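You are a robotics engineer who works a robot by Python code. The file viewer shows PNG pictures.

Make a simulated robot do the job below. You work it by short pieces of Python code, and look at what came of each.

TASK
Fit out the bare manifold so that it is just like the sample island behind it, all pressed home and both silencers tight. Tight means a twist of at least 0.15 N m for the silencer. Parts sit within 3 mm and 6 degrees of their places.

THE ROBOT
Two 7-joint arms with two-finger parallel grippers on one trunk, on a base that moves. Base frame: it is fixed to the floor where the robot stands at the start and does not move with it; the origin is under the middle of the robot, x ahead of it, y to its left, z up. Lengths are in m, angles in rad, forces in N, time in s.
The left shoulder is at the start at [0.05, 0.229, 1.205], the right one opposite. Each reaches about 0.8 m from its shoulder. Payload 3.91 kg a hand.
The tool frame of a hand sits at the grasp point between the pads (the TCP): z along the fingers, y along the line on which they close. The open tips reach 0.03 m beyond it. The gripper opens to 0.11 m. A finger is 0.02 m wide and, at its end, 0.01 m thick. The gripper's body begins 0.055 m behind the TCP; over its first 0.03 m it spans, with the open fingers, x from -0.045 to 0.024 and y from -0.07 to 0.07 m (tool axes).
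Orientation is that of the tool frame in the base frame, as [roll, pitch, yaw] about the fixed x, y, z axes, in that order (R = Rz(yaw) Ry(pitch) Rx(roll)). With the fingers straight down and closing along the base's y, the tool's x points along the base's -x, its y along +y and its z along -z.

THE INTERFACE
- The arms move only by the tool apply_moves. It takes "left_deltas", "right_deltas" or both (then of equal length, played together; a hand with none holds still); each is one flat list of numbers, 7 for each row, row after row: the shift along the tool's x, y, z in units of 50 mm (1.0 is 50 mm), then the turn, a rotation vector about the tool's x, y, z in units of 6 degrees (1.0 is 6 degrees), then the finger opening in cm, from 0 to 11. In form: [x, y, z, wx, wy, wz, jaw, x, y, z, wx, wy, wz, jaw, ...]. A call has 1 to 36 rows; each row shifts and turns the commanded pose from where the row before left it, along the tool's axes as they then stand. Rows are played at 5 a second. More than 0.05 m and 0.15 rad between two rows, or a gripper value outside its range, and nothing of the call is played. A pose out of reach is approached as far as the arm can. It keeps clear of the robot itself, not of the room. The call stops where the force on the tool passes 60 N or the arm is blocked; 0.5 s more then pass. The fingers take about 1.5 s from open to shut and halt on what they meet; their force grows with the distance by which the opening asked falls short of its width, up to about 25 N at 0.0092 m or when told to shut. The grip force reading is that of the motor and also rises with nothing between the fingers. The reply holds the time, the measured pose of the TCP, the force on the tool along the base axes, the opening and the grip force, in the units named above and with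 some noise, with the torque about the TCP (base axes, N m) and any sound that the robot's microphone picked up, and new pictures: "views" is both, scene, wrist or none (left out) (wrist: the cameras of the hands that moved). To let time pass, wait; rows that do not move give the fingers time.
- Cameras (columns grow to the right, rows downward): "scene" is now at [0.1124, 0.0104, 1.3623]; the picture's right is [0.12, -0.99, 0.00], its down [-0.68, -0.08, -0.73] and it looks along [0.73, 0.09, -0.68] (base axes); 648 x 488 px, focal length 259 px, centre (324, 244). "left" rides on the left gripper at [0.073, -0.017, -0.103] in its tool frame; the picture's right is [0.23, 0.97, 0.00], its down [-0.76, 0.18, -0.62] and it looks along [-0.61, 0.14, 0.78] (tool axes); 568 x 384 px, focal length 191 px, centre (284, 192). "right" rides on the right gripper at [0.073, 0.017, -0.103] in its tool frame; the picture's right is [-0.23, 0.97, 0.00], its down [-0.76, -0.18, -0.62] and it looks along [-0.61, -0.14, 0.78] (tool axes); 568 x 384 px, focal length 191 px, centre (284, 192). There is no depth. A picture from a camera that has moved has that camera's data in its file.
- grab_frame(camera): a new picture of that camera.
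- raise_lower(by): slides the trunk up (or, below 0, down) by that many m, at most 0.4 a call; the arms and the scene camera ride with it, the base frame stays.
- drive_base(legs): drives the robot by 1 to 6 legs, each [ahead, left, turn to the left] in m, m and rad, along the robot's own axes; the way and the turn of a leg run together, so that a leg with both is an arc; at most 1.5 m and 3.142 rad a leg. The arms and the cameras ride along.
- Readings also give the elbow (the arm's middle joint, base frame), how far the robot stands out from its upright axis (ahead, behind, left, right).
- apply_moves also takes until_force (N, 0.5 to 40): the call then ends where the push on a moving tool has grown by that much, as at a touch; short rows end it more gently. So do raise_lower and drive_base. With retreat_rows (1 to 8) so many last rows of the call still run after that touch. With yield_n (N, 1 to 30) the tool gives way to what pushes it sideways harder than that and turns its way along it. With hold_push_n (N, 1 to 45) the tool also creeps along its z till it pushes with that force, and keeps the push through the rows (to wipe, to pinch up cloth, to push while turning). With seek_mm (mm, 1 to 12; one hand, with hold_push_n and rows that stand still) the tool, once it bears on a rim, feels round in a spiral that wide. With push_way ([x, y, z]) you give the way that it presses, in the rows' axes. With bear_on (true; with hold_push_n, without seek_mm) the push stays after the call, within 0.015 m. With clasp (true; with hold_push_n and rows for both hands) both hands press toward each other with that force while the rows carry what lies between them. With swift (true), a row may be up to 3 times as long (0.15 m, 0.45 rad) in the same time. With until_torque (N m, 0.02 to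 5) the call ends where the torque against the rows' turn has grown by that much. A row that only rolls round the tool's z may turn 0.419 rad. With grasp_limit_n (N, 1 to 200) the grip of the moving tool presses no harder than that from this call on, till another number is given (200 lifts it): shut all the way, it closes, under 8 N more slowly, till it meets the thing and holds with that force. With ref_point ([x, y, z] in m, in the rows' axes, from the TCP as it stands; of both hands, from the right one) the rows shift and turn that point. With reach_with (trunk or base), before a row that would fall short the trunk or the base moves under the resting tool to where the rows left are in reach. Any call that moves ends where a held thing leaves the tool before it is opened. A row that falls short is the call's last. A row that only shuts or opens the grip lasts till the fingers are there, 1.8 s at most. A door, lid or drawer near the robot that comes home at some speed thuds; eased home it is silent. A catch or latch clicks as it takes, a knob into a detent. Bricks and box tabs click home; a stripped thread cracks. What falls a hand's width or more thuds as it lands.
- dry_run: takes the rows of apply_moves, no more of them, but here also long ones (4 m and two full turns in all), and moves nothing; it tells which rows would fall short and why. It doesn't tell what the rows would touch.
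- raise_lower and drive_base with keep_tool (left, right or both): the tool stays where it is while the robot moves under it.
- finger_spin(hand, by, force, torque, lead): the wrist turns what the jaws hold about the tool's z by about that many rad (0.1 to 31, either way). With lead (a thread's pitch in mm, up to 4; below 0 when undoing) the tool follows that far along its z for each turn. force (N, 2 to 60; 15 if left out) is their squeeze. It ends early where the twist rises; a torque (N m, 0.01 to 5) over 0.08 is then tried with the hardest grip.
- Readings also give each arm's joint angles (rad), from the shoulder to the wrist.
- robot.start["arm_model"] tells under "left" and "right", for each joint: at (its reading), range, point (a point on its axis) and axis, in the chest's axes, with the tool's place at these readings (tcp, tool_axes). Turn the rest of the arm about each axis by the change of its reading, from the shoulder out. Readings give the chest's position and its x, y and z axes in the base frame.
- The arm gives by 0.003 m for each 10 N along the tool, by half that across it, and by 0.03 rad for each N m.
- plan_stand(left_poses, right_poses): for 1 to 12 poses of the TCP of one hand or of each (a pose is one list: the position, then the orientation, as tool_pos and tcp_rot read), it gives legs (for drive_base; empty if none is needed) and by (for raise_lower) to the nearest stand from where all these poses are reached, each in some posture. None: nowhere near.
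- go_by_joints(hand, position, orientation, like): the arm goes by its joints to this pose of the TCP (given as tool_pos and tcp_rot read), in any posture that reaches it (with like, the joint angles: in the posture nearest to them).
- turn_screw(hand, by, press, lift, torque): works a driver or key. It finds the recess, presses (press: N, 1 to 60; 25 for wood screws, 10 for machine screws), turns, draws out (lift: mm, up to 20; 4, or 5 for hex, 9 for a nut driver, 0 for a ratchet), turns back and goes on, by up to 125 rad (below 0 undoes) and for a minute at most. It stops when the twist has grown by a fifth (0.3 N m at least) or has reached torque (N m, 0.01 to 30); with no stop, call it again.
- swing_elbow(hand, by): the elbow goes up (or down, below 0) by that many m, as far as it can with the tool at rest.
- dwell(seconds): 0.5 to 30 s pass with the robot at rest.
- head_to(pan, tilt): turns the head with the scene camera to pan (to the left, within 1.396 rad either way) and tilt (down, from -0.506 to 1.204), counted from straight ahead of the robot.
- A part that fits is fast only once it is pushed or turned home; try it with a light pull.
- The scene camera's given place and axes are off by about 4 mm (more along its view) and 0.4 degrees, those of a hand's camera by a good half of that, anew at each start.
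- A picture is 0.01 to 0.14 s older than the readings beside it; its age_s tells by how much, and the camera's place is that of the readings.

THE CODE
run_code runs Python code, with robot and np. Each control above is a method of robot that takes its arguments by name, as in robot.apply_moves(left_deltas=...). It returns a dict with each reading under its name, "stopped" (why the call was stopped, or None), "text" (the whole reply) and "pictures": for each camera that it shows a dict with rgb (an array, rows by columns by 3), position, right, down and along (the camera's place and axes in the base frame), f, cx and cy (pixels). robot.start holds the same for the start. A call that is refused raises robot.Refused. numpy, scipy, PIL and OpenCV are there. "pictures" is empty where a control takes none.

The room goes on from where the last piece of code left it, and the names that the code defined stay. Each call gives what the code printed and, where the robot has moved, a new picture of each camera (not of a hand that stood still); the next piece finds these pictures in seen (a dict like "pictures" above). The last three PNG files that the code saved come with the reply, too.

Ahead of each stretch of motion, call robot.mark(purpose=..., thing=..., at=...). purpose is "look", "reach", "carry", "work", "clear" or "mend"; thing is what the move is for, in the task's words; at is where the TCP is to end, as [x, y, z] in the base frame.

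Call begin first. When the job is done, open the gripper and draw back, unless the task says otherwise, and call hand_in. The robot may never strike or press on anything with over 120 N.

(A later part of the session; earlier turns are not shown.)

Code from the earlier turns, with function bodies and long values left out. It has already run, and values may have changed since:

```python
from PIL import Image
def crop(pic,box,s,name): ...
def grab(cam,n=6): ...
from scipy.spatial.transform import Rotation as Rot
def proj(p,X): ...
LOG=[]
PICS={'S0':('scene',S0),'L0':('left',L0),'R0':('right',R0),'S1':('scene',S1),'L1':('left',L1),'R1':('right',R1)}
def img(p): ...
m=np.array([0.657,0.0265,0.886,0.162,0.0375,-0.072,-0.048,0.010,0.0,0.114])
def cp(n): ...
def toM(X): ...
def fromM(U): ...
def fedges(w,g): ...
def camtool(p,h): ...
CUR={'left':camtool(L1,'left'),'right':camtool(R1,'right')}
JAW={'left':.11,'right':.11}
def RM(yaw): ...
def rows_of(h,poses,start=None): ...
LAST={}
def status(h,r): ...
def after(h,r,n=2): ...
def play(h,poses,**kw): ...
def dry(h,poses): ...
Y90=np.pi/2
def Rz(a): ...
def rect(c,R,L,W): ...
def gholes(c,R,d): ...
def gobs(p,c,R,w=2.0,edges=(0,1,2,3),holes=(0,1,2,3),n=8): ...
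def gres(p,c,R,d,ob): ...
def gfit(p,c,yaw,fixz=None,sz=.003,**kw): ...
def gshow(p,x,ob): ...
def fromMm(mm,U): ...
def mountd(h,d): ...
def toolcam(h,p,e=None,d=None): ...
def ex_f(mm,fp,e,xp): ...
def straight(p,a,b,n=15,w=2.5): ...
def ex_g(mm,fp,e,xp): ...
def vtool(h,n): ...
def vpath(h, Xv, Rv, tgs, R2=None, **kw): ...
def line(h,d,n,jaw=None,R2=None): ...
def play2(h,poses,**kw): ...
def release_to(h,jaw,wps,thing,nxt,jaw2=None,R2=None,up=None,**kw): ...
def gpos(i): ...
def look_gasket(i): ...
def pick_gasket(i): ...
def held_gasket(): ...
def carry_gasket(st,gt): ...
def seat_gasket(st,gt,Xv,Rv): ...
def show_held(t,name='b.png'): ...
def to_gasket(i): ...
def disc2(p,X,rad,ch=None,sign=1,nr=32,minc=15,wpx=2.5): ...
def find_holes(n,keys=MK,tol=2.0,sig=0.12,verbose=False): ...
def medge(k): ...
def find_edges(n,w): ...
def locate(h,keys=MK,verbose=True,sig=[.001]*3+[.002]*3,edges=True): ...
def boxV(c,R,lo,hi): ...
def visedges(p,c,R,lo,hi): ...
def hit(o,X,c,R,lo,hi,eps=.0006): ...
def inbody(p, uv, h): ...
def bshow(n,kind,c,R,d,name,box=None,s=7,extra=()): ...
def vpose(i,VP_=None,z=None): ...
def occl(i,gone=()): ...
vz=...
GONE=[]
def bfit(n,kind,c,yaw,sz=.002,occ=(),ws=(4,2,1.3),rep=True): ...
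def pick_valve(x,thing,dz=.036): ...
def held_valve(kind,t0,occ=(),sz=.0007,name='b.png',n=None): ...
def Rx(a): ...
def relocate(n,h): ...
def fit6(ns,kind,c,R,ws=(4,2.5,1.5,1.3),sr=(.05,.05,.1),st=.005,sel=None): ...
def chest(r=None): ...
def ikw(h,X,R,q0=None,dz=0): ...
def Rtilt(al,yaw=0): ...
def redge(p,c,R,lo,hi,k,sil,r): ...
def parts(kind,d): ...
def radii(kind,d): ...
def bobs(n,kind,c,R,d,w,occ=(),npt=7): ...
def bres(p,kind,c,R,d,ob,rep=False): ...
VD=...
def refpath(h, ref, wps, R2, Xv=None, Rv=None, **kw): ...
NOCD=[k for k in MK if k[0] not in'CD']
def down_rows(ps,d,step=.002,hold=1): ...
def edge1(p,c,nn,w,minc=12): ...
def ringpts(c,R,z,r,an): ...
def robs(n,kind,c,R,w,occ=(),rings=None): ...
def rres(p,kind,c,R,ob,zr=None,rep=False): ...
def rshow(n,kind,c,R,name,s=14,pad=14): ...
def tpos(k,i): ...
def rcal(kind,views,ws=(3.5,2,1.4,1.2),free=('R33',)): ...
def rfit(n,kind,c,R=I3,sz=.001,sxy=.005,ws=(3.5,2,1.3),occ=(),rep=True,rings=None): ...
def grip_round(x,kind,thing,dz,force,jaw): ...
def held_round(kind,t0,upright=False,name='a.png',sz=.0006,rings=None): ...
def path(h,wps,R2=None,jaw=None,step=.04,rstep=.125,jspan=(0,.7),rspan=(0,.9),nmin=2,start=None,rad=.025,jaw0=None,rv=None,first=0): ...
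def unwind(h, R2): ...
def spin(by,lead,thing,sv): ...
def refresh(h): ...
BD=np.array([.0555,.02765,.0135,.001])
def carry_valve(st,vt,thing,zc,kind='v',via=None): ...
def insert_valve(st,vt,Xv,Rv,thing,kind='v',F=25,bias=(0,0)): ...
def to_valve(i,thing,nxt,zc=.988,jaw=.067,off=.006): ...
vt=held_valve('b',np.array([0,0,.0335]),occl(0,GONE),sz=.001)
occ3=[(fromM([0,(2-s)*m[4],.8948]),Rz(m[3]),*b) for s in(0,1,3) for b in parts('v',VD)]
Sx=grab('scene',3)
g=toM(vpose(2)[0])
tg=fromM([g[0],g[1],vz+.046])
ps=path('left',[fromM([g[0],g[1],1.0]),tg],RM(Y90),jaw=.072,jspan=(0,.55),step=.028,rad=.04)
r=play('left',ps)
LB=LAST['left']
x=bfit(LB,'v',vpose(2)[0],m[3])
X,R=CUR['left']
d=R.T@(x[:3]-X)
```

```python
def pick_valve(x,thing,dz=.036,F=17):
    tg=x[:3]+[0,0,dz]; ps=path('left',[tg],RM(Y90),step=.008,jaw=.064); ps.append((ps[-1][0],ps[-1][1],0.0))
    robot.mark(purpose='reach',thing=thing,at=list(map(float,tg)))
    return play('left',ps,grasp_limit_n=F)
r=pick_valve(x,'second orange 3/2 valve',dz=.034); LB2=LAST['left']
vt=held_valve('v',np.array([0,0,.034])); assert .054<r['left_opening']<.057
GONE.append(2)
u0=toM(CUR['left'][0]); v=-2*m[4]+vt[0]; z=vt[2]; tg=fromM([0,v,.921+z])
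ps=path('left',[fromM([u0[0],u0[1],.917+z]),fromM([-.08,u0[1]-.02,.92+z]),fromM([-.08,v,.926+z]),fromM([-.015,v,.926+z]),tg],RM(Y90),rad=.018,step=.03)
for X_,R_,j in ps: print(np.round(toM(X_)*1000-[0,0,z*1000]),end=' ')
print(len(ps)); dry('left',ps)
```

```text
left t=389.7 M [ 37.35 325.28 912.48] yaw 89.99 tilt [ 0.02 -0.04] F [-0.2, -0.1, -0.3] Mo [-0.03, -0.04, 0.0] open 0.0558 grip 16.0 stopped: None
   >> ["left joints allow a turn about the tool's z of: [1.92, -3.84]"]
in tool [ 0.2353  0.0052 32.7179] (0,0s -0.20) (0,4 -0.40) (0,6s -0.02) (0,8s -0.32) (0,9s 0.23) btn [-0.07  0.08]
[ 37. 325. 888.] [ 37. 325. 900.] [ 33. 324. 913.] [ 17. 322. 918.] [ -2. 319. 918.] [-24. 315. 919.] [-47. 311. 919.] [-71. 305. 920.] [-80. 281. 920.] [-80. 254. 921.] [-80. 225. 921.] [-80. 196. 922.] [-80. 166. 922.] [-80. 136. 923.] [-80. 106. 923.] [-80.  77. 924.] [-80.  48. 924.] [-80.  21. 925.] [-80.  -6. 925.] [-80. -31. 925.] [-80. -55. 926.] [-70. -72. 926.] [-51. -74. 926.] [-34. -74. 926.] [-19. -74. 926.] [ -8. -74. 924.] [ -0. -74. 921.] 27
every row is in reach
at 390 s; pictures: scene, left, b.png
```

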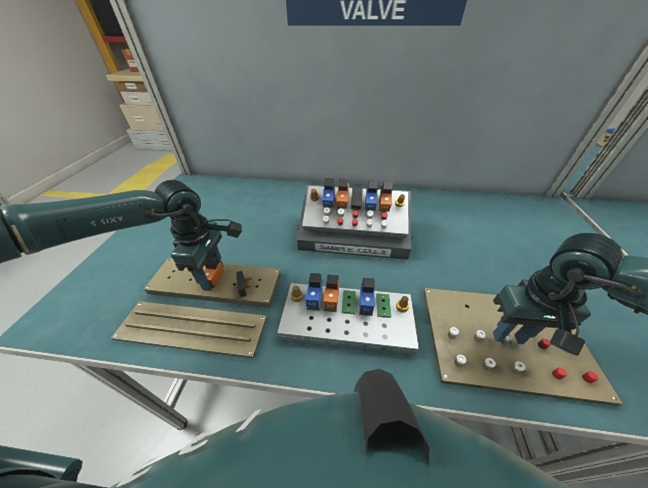

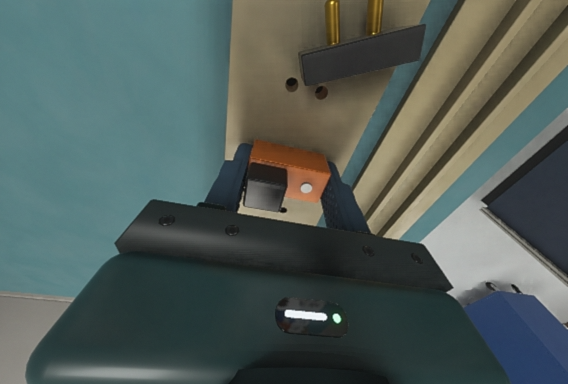

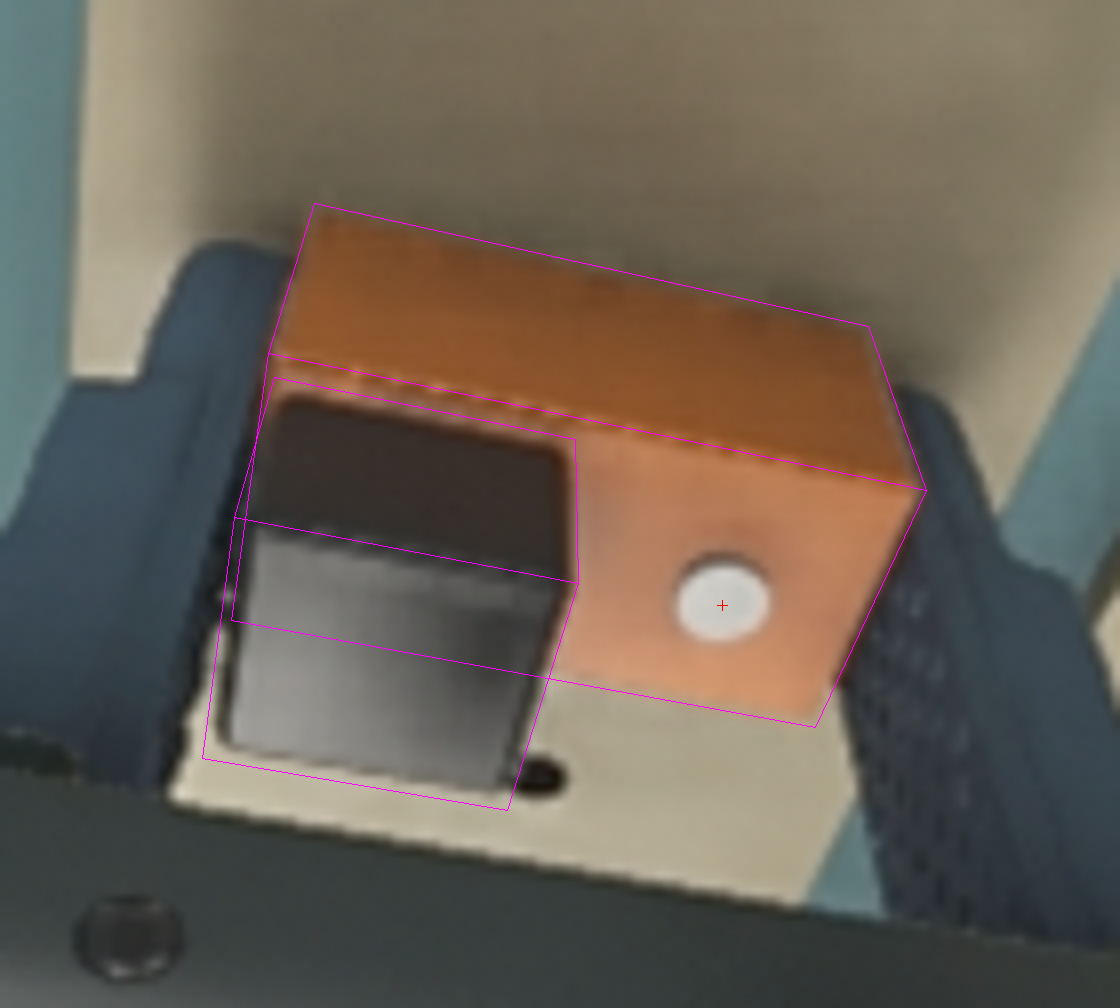

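```python
robot.mark(purpose='carry',thing='second orange 3/2 valve',at=list(map(float,tg)))
r=play('left',ps); print('aim',np.round(toM(tg)*1000,2))
Xv,Rv,oh=locate('left',NOCD)
vt2=held_valve('v',vt,name='c.png')
```

```text
left t=395.5 M [ -1.01 -72.69 953.37] yaw 89.91 tilt [ 0.03 -0.14] F [0.1, -0.5, -0.6] Mo [0.01, 0.03, 0.02] open 0.0557 grip 16.2 stopped: None
   >> ["left joints allow a turn about the tool's z of: [2.793, -3.142]"]
aim [ -0.   -73.73 953.72]
 located L73 3 holes rms 0.05 [('back', 8, -0.03), ('front', 10, 0.02), ('right', 29, 0.04)] M [ -3.18 -73.17 953.38] vs kin [-2.17 -0.48  0.01] rot [-0.4  1.6 -2.6]
in tool [ 0.6272 -0.0959 32.1996] (0,0s -0.11) (0,4 -1.05) (0,6s 0.00) (0,8s -0.19) (0,9s 0.28) btn [0.03 0.1 ]
at 396 s; pictures: scene, left, c.png
```

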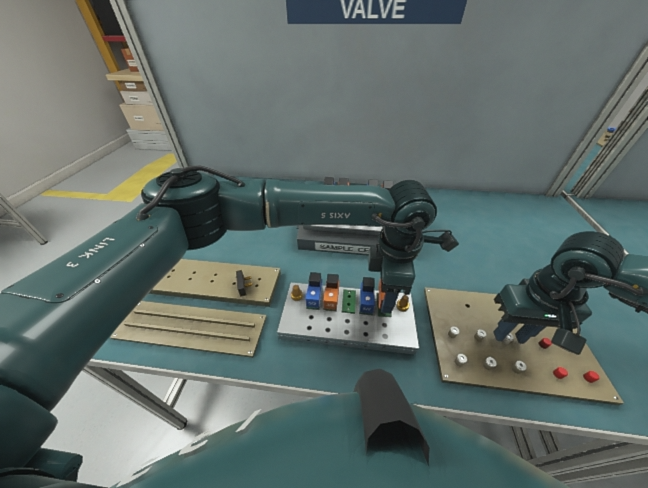

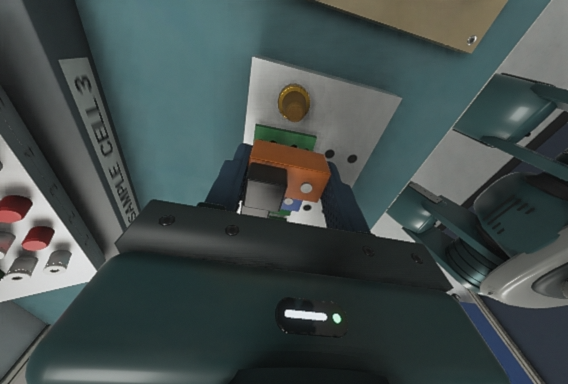

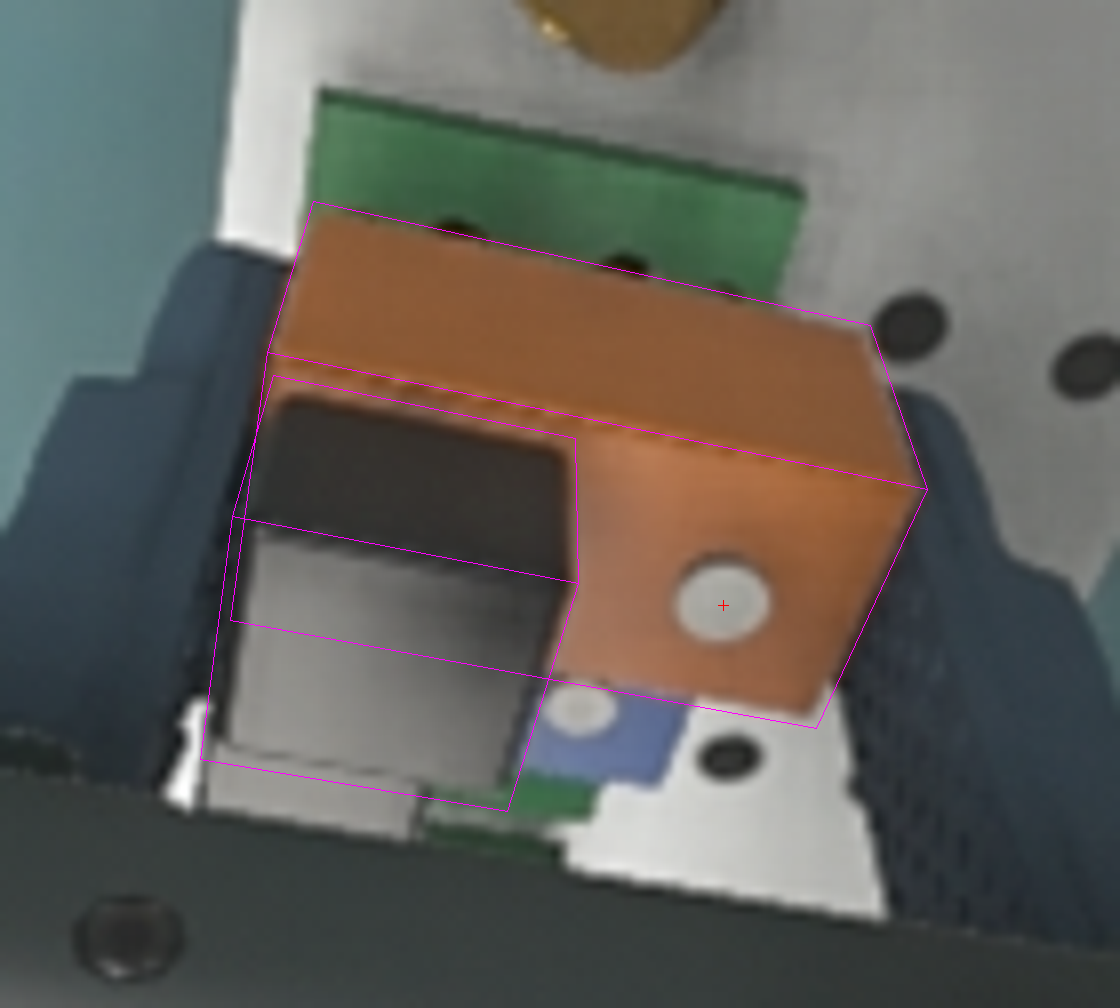

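```python
import inspect
print(toM(Xv), vt, vt2, JAW)
```

```text
[-0.0032 -0.0732  0.9534] [0.0002 0.     0.0327] [ 0.0006 -0.0001  0.0322] {'left': np.float64(0.0), 'right': np.float64(0.028999999999999998)}
at 396 s; pictures: none, as the robot has not moved
```

```python
def insert_valve(st,vt,Xv,Rv,thing,kind='v',F=25,bias=(0,0),keys=None):
    keys=NOCD if keys is None else keys
    cv=Xv+Rv@vt; v=(2-st)*m[4]
    tg=Xv+fromM([bias[0],v+bias[1],.9145])-cv
    ps=down_rows(vpath('left',Xv,Rv,[tg],RM(Y90),step=.004),.019,step=.0021)
    robot.mark(purpose='work',thing=thing,at=list(map(float,fromM([0,v,.8945+vt[2]]))))
    r=play('left',ps,until_force=7,grasp_limit_n=200)
    Xv,Rv,_=locate('left',keys); c=toM(Xv+Rv@vt); print('part at',np.round(c*1000,2))
    if c[2]>.903: print('NOT IN'); return Xv,Rv
    r=play('left',line('left',[0,0,0],6),hold_push_n=F); print([l for l in r['text'].split('\n') if 'left_mean' in l])
    Xv,Rv,_=locate('left',keys); t=held_valve(kind,vt,sz=.002); print('part at',np.round(toM(Xv+Rv@t)*1000,2)); return Xv,Rv
Xv,Rv=insert_valve(4,(vt+vt2)/2,Xv,Rv,'second orange 3/2 valve')
```

```text
left t=398.2 M [  1.8  -74.46 934.11] yaw 90.10 tilt [0.03 0.63] F [-2.7, 1.3, -2.2] Mo [0.11, 0.13, 0.06] open 0.0559 grip 24.7 stopped: stopped in row 11 (left hand): the force on the tool changed by as much as was asked; the commanded pose now lies on the row's line, as far along as the tool got
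   >> ["left joints allow a turn about the tool's z of: [2.793, -3.491]", "stopped in row 11 (left hand): the force on the tool changed by as much as was asked; the commanded pose now lies on the row's line, as far along as the tool got"]
 located L74 2 holes rms 0.21 [('back', 6, 0.08), ('front', 11, 0.03), ('right', 30, 0.01)] M [  0.29 -75.02 933.87] vs kin [-1.51 -0.56 -0.24] rot [-0.8  1.1 -2.7]
part at [  0.34 -75.12 901.41]
left t=399.8 M [  1.01 -72.98 927.5 ] yaw 90.12 tilt [-0.03  0.16] F [-5.5, 6.0, 23.1] Mo [0.1, 0.17, 0.01] open 0.0561 grip 24.5 stopped: None
   >> ["left joints allow a turn about the tool's z of: [2.793, -3.491]", 'heard: snap']
['left_mean force: [-3.98, 4.26, 15.21]']
 located L75 1 holes rms 0.02 [('back', 6, 0.0), ('front', 11, 0.04), ('right', 30, -0.0)] M [  0.28 -74.73 927.33] vs kin [-0.73 -1.75 -0.17] rot [-1.4  0.6 -2.1]
in tool [ 0.5668 -0.0734 31.4533] (0,0s -0.10) (0,4 -0.16) (0,6s -0.01) (0,8s -0.08) (0,9s 0.44) btn [0.04 0.52]
part at [  0.36 -75.25 895.88]
at 400 s; pictures: scene, left, b.png
```

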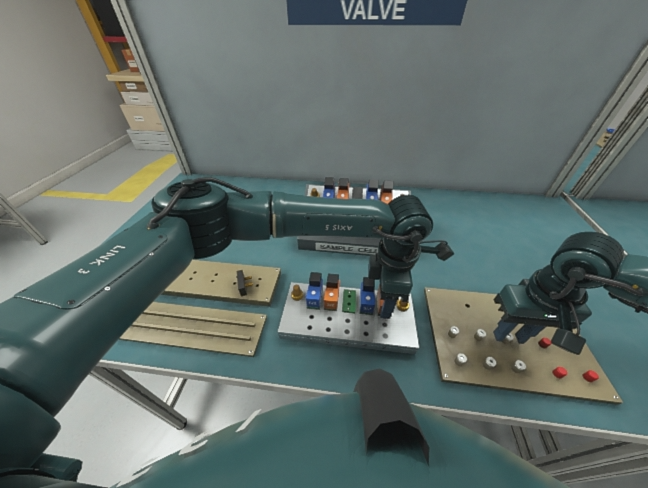

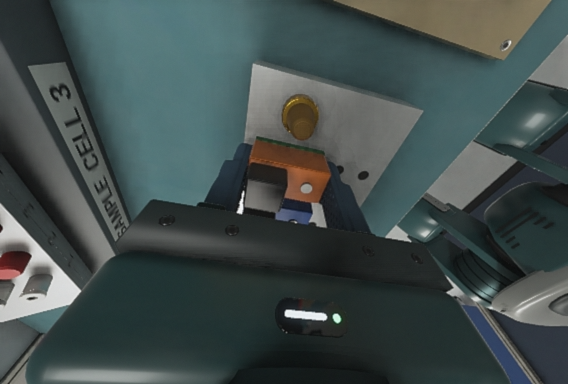

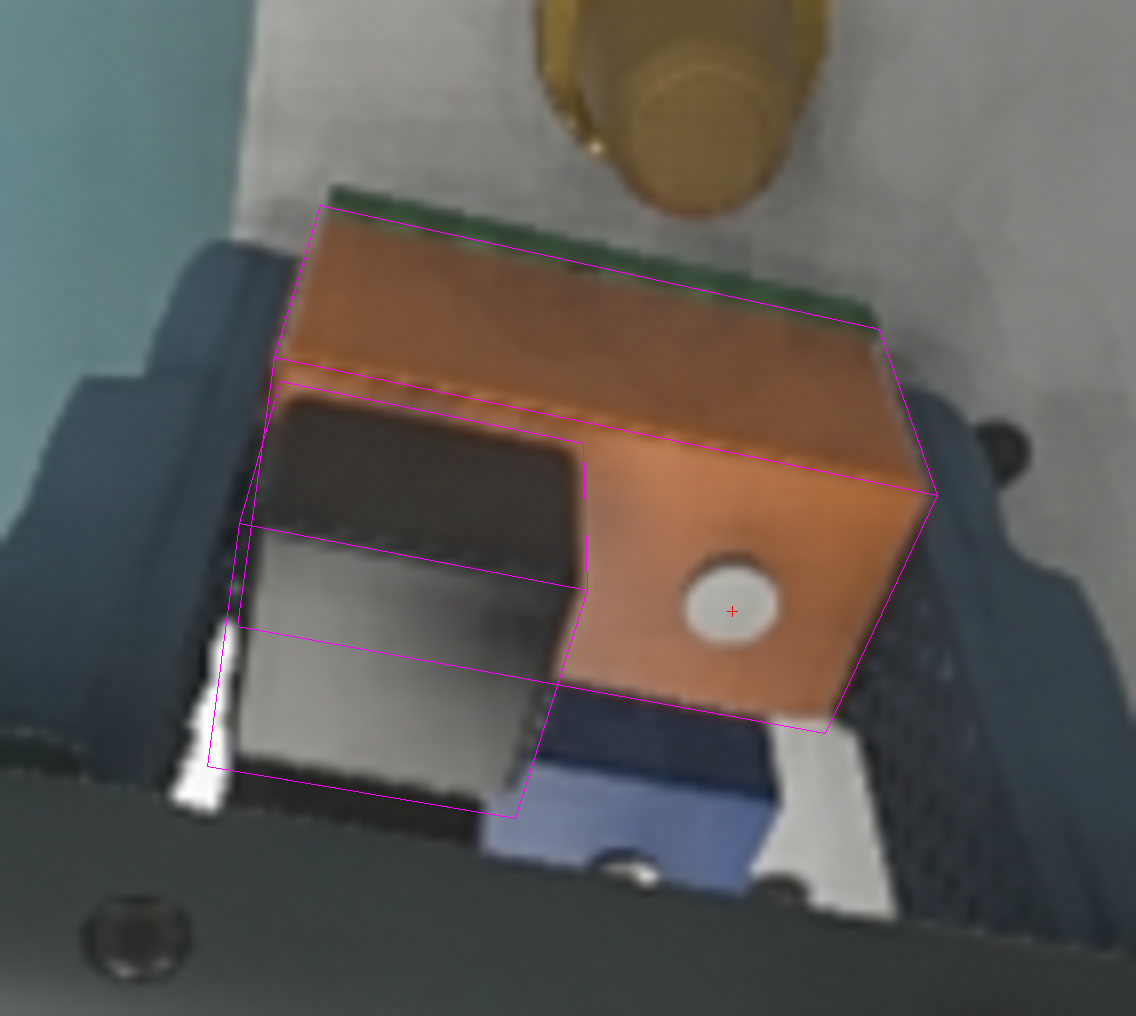

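```python
PICS['S9']=('scene',grab('scene',8))
c0=fromM([.018,.250,.8784+.0139])
for n,nm in[(LB,'a.png'),(LB2,'b.png'),('S9','c.png')]:
    p=cp(n); uv=proj(p,c0); print(n,uv,toM(p['position']))
    h_=30 if n=='S9' else 55
    crop(p,tuple(int(a) for a in(uv[0]-h_,uv[1]-h_,uv[0]+h_,uv[1]+h_)),14 if n=='S9' else 8,nm)
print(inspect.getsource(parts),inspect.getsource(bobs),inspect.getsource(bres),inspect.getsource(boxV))
```

```text
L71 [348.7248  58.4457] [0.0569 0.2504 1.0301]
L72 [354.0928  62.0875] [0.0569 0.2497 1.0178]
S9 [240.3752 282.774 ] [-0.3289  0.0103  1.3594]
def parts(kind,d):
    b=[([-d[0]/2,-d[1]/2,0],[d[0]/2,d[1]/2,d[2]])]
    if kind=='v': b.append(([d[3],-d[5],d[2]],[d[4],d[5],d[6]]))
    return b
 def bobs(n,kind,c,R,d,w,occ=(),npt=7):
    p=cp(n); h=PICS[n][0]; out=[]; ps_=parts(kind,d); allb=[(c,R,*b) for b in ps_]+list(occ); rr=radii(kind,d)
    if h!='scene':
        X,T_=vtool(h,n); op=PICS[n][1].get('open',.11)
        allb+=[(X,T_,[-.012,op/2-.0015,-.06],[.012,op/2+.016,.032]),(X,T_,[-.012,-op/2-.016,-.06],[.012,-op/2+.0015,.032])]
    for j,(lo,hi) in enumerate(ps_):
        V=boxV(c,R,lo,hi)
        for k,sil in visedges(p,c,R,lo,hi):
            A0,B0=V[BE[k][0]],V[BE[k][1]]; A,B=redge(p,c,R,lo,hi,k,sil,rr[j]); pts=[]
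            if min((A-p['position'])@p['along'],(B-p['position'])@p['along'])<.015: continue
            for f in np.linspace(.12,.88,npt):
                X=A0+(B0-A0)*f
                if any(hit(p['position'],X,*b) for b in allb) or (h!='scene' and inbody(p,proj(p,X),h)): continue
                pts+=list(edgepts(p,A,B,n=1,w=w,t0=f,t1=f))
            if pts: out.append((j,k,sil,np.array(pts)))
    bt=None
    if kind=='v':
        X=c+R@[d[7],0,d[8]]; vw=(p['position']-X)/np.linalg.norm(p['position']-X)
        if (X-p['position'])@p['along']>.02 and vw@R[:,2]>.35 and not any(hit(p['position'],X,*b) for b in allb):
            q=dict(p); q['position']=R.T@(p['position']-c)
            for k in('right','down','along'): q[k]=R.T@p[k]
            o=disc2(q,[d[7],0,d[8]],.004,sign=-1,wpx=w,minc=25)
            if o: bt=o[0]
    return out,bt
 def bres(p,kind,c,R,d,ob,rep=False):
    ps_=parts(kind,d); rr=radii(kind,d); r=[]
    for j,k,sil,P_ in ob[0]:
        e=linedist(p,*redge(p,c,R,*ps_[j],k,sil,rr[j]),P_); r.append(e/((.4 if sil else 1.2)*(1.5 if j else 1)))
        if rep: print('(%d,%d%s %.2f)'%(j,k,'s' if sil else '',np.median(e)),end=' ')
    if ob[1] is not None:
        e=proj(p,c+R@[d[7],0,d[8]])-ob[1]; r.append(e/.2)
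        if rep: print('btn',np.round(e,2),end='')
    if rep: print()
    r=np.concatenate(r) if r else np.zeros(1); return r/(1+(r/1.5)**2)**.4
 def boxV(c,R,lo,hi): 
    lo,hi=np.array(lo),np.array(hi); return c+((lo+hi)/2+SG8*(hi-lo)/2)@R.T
at 400 s; pictures: a.png, b.png, c.png
```

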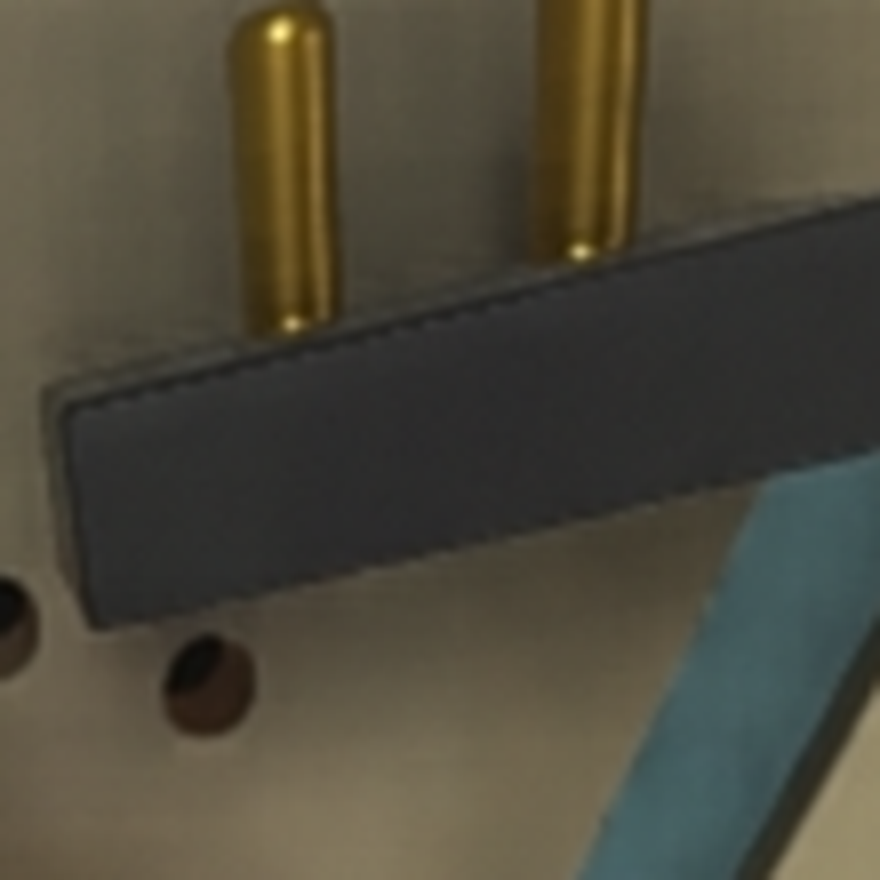

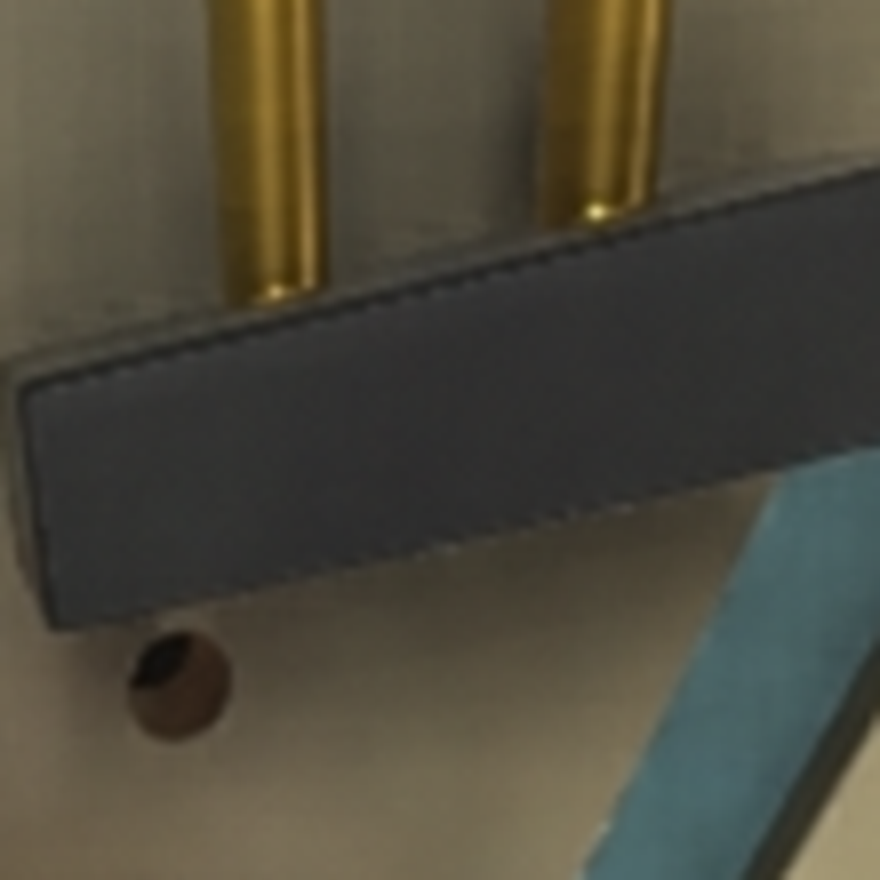

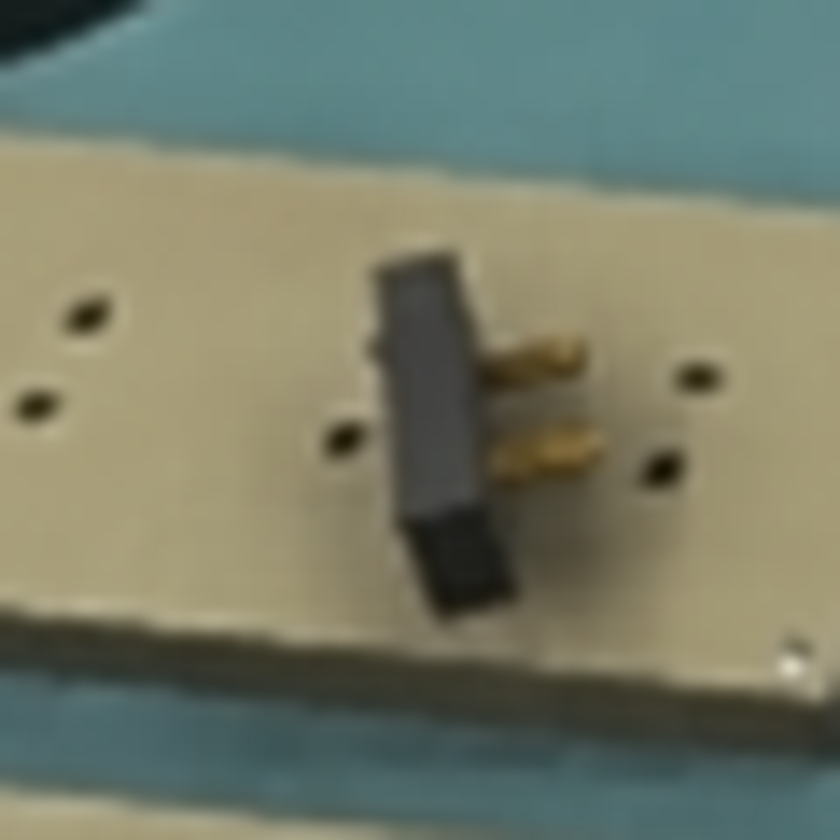

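```python
def back(p,uv,z):
    d=p['along']+p['right']*(uv[0]-p['cx'])/p['f']+p['down']*(uv[1]-p['cy'])/p['f']; return p['position']+d*(z-p['position'][2])/d[2]
p=cp(LB); b0=np.array([int(348.7248-55),int(58.4457-55)])
for q in[(65,410),(92,628),(880,200),(880,448)]: print(np.round(toM(back(p,b0+np.array(q)/8,.8784+.0278))*1000,1))
p=cp('S9'); b0=np.array([210,252])
for q in[(372,268),(455,250),(398,522),(480,505)]: print('S',np.round(toM(back(p,b0+np.array(q)/14,.8784+.0278))*1000,1))
for q in[(440,622),(518,600)]: print('Sb',np.round(toM(back(p,b0+np.array(q)/14,.8784))*1000,1))
```

```text
[ 47.1 254.1 906.2]
[ 41.7 265.7 906.2]
[  1.3 232.5 906.2]
[ -6.3 243.6 906.2]
S [ 39.5 264.  906.2]
S [ 45.  251.8 906.2]
S [-10.1 240.6 906.2]
S [ -5.3 229.1 906.2]
Sb [ -8.8 240.7 878.4]
Sb [ -3.1 229.7 878.4]
at 400 s; pictures: none, as the robot has not moved
```

```python
yb=np.radians(25)
cb,Rb=fit6([LB,LB2],'b',fromM([.0215,.242,.8784+.0139]),Rz(m[3]+yb)@Rx(-np.pi/2),sr=(.01,.01,.1),st=.002)
def stubs(c,R,l=.02): return [[c+R@[s,0,0],c+R@[s,0,-l]] for s in(-.01,.01)]
bshow(LB,'b',cb,Rb,BD,'a.png',box=(270,0,440,110),extra=stubs(cb,Rb))
bshow('S9','b',cb,Rb,BD,'c.png',box=(210,252,270,312),s=14,extra=stubs(cb,Rb))
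Image.fromarray(PICS[LB][1]['rgb']).resize((1136,768)).save('b.png')
```

```text
M [ 22.57 241.98 892.84] euler xyz [-89.15   0.29  23.8 ]
(0,0 0.27) (0,1 0.38) (0,2s -0.36) (0,3s 0.14) (0,4s -0.54) (0,5s 0.04) (0,8s 0.53) (0,9 1.27) (0,10s -0.09) 
(0,0 1.98) (0,1 0.69) (0,2s 0.49) (0,3s -0.59) (0,4s 0.44) (0,5s 0.32) (0,8s -0.26) (0,9 1.36) (0,10s 0.42)
at 400 s; pictures: a.png, c.png, b.png
```

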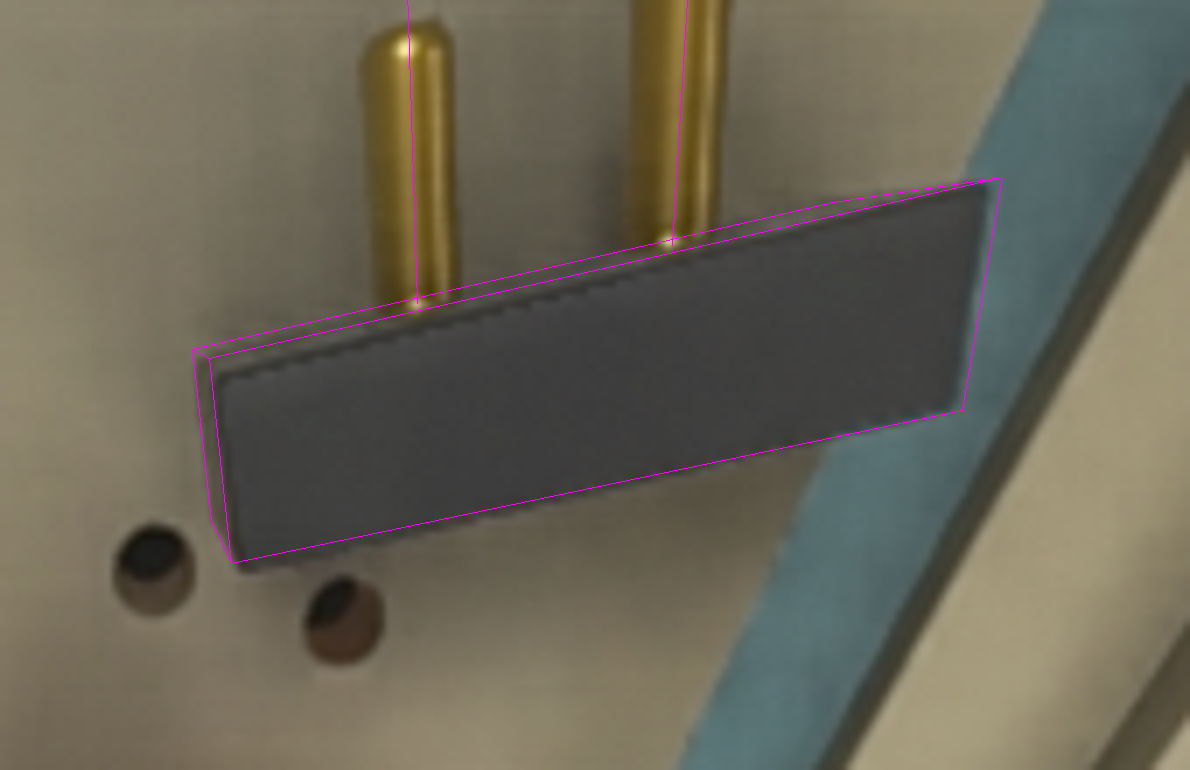

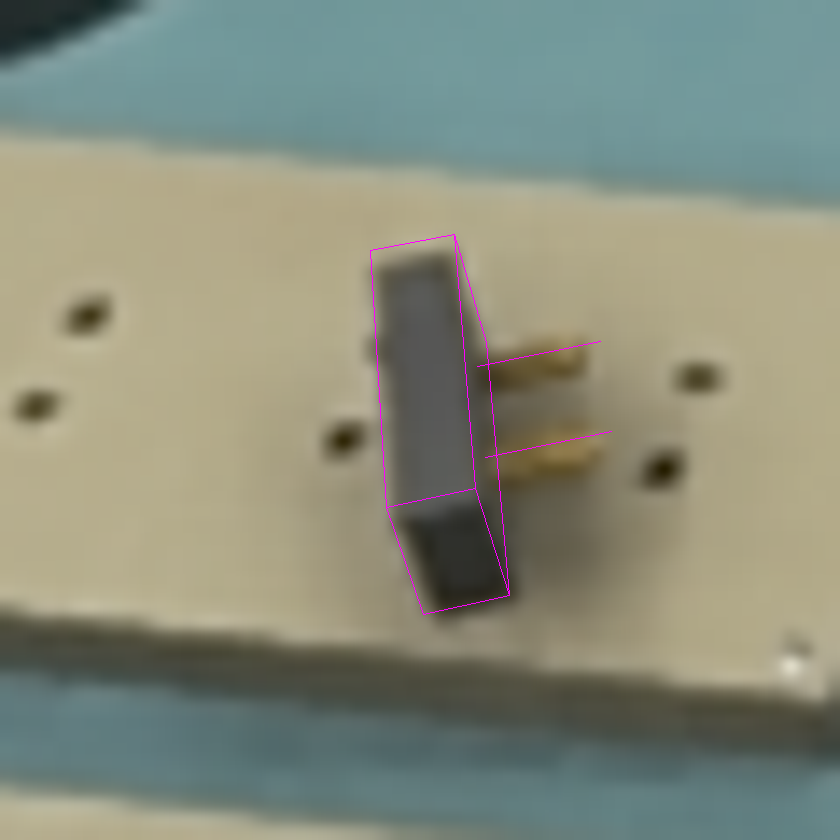

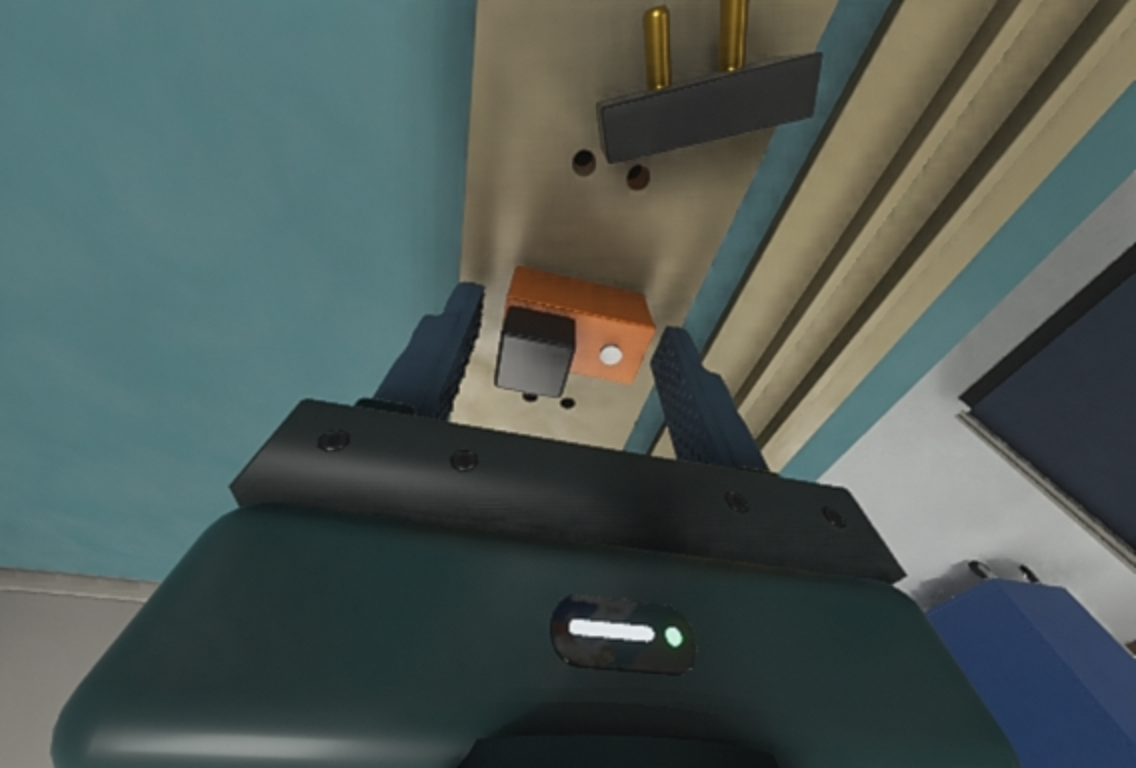

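```python
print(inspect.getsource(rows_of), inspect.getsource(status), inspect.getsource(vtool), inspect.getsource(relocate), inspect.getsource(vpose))
cb=fromM([.022,.2425,.8923]); yb=np.radians(24); Rb=Rz(m[3]+yb)@Rx(-np.pi/2)
al=np.radians(-55); Rg=Rtilt(al,yb); TP=np.array([0,-.0152,.0286]); Xg=cb+Rb@TP
print(toM(Xg), Rb.T@Rg)
u0=toM(CUR['left'][0]); pre=Xg-Rg[:,2]*.008+[0,0,.009]
W=[fromM([u0[0],u0[1],.998]),fromM([.005,.19,1.003]),pre+[0,0,.05],pre]
ps=path('left',W,Rg,jaw=.08,jaw0=.067,rad=.03,first=.010,rspan=(.35,.85))
print(len(ps)); dry('left',ps)
for P_,R_,j in ps: print(np.round(toM(P_)*1000),np.round(toM(P_+R_[:,2]*.03)*1000),round(j*1000))
# the upright pose
Ru=Rtilt(al+np.pi/2,0); Xu=fromM([.035,.325,.8784+.004])+Rz(m[3])@TP
dry('left',[(Xg,Rg,.06),(Xg+[0,0,.03],Rg,.06),(Xu+[0,0,.03],Ru,.06),(Xu,Ru,.06)])
```

```text
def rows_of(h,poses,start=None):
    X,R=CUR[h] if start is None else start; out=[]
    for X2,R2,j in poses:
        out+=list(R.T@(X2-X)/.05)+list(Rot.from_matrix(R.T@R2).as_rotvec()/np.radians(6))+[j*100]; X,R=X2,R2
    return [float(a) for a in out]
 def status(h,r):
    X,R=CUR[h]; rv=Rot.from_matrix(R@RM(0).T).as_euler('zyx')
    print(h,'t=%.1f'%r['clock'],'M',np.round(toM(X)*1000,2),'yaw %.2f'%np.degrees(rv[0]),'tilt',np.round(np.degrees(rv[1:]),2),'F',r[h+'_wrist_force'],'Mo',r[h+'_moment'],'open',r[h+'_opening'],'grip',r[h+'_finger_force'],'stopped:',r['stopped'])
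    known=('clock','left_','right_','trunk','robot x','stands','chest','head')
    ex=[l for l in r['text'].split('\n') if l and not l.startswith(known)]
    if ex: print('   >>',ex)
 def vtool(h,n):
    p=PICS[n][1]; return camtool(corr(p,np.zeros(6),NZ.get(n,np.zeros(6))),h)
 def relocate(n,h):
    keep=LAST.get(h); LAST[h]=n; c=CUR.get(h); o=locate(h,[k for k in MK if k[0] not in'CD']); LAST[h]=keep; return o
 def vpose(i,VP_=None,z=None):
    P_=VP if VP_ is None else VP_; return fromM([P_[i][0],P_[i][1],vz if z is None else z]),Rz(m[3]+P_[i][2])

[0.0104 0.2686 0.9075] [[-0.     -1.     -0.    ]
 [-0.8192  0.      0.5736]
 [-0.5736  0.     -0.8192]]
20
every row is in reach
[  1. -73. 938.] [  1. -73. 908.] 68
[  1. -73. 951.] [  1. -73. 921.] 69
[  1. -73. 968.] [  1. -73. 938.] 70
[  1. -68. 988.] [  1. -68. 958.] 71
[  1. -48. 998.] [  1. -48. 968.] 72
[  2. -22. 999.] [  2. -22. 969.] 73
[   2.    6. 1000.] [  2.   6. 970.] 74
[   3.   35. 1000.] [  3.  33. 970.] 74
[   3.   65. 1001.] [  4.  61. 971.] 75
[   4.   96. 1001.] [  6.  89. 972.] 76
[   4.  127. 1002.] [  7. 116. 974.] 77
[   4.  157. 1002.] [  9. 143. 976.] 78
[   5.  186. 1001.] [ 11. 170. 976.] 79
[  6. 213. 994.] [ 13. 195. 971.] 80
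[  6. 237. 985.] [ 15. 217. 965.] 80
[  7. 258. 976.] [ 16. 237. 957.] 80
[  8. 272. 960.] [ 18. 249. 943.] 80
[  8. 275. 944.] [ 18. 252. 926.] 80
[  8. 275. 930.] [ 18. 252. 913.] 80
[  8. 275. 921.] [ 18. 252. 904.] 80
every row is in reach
at 400 s; pictures: scene
```

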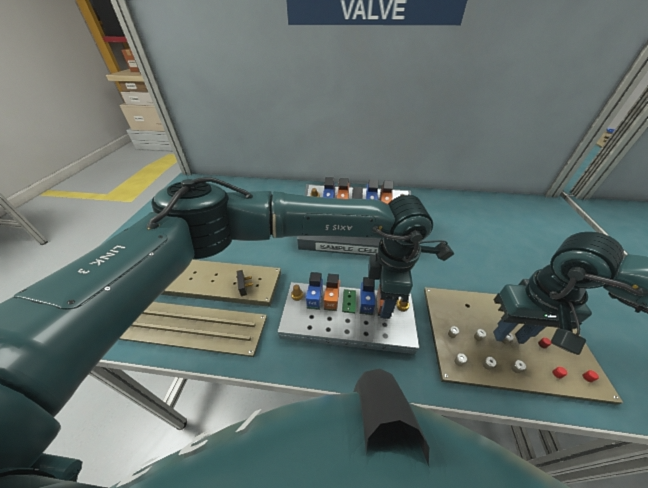

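```python
def release_to(h,jaw,wps,thing,nxt,jaw2=None,R2=None,purpose='reach',**kw):
    X,R=CUR[h]
    robot.mark(purpose='clear',thing=thing,at=list(map(float,X)))
    r=robot.apply_moves(**{h+'_deltas':rows_of(h,[(X,R,jaw)])}); JAW[h]=jaw; n=after(h,r)
    robot.mark(purpose=purpose,thing=nxt,at=list(map(float,wps[-1])))
    ps=path(h,wps,R2,jaw=jaw2,**kw); return n,play(h,ps)
pre2=pre+[0,0,.009]
W=[fromM([u0[0],u0[1],1.0]),fromM([.005,.19,1.006]),pre2+[0,0,.045],pre2]
n,r=release_to('left',.067,W,'second orange 3/2 valve','blanking plate',jaw2=.08,R2=Rg,purpose='mend',rad=.03,first=.010,rspan=(.35,.85))
print('aim',toM(pre2), Rot.from_matrix(CUR['left'][1]@Rg.T).as_rotvec())
n=LAST['left']; bshow(n,'b',cb,Rb,BD,'a.png',box=(180,80,400,240),s=5,extra=stubs(cb,Rb))
```

```text
left t=401.2 M [  1.16 -72.69 927.69] yaw 90.16 tilt [-0.01  0.06] F [-0.1, -0.9, -0.1] Mo [0.02, 0.0, -0.01] open 0.0668 grip 0.1 stopped: None
   >> ["left joints allow a turn about the tool's z of: [2.793, -3.491]"]
left t=405.6 M [  8.39 273.18 919.99] yaw 101.14 tilt [-26.48 -50.1 ] F [-0.2, 1.2, -0.4] Mo [0.0, -0.02, -0.03] open 0.0798 grip 0.1 stopped: None
   >> ["left joints allow a turn about the tool's z of: [1.745, -4.887]"]
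aim [0.0077 0.2746 0.9301] [ 0.004  -0.0049 -0.002 ]
at 406 s; pictures: scene, left, a.png
```

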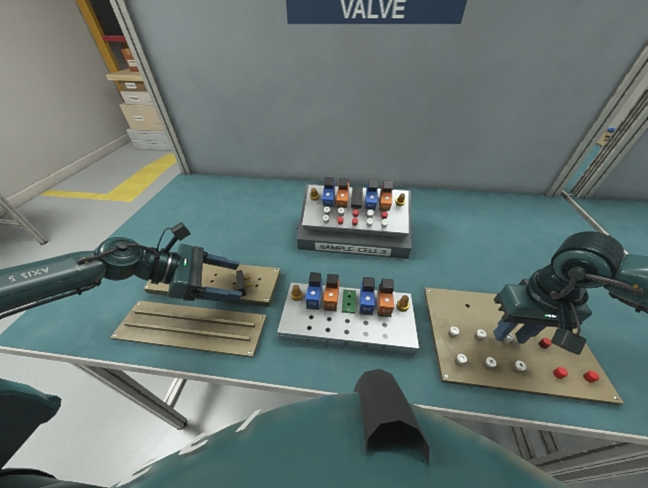

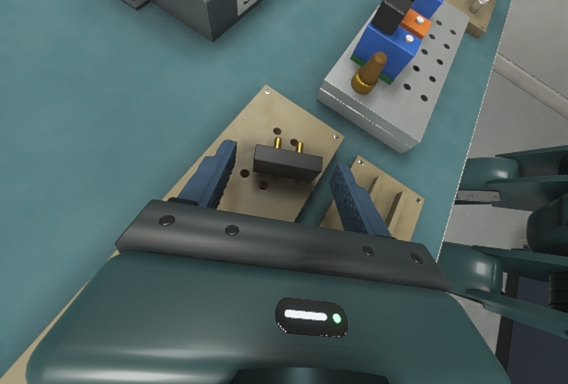

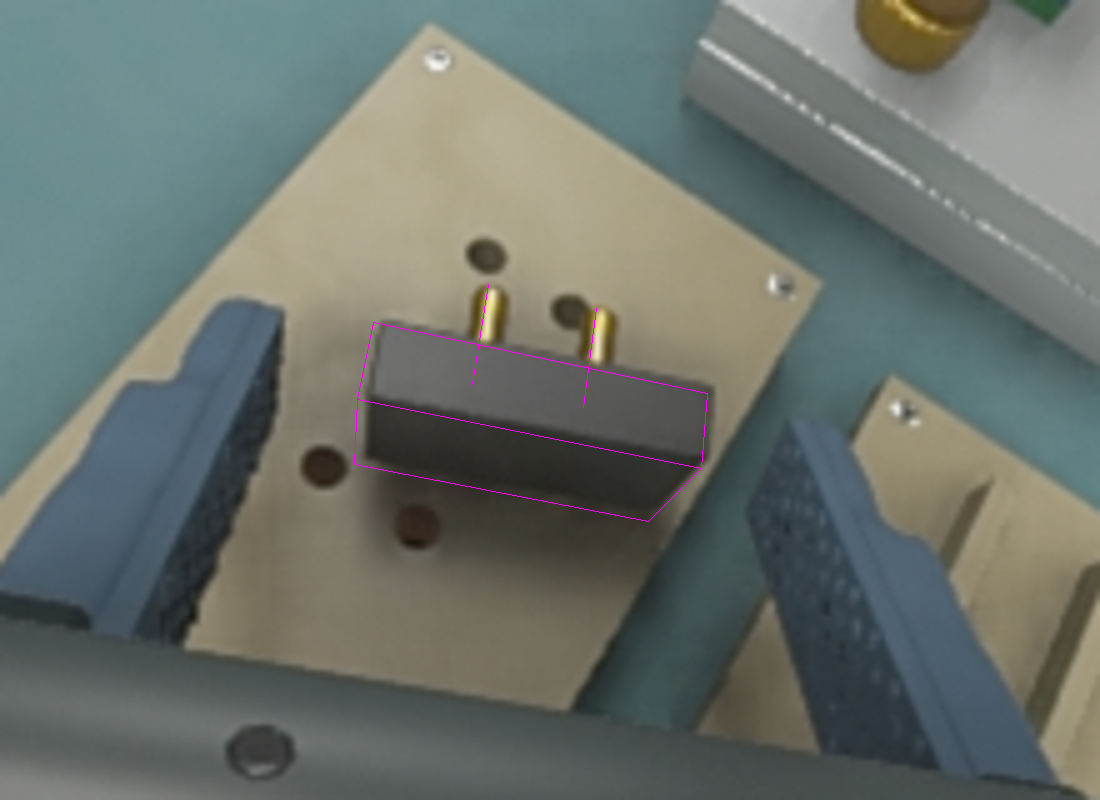

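```python
n=LAST['left']
c2,R2=fit6([n],'b',cb,Rb,sr=(.005,.005,.05),st=.0015)
p=cp(n)
for i in(0,1):
    for du in(-.01,.01):
        X=fromM([.035+du,.215+.055*i,.8784]); o=disc2(p,X,.0038,sign=1,wpx=3,minc=15)
        print(i,du,o if o is None else (np.round(toM(back(p,o[0],.8784))*1000,2),o[1:]))
bshow(n,'b',c2,R2,BD,'a.png',box=(180,80,400,240),s=5,extra=stubs(c2,R2))
```

```text
M [ 21.52 241.11 893.51] euler xyz [-89.88   0.16  24.81]
(0,0s 0.12) (0,4 -0.20) (0,5s -0.21) (0,6s 0.44) (0,7s 0.04) (0,8s 0.00) (0,9s 1.11) 
0 -0.01 (array([ 25.81, 214.72, 878.4 ]), (np.float64(0.75), np.float64(0.0039719008987647)))
0 0.01 (array([ 45.89, 214.67, 878.4 ]), (np.float64(0.96875), np.float64(0.003972963844027976)))
1 -0.01 (array([ 26.13, 269.47, 878.4 ]), (np.float64(0.6875), np.float64(0.004249561114940676)))
1 0.01 (array([ 45.99, 269.63, 878.4 ]), (np.float64(1.0), np.float64(0.004017149378556981)))
at 406 s; pictures: a.png
```

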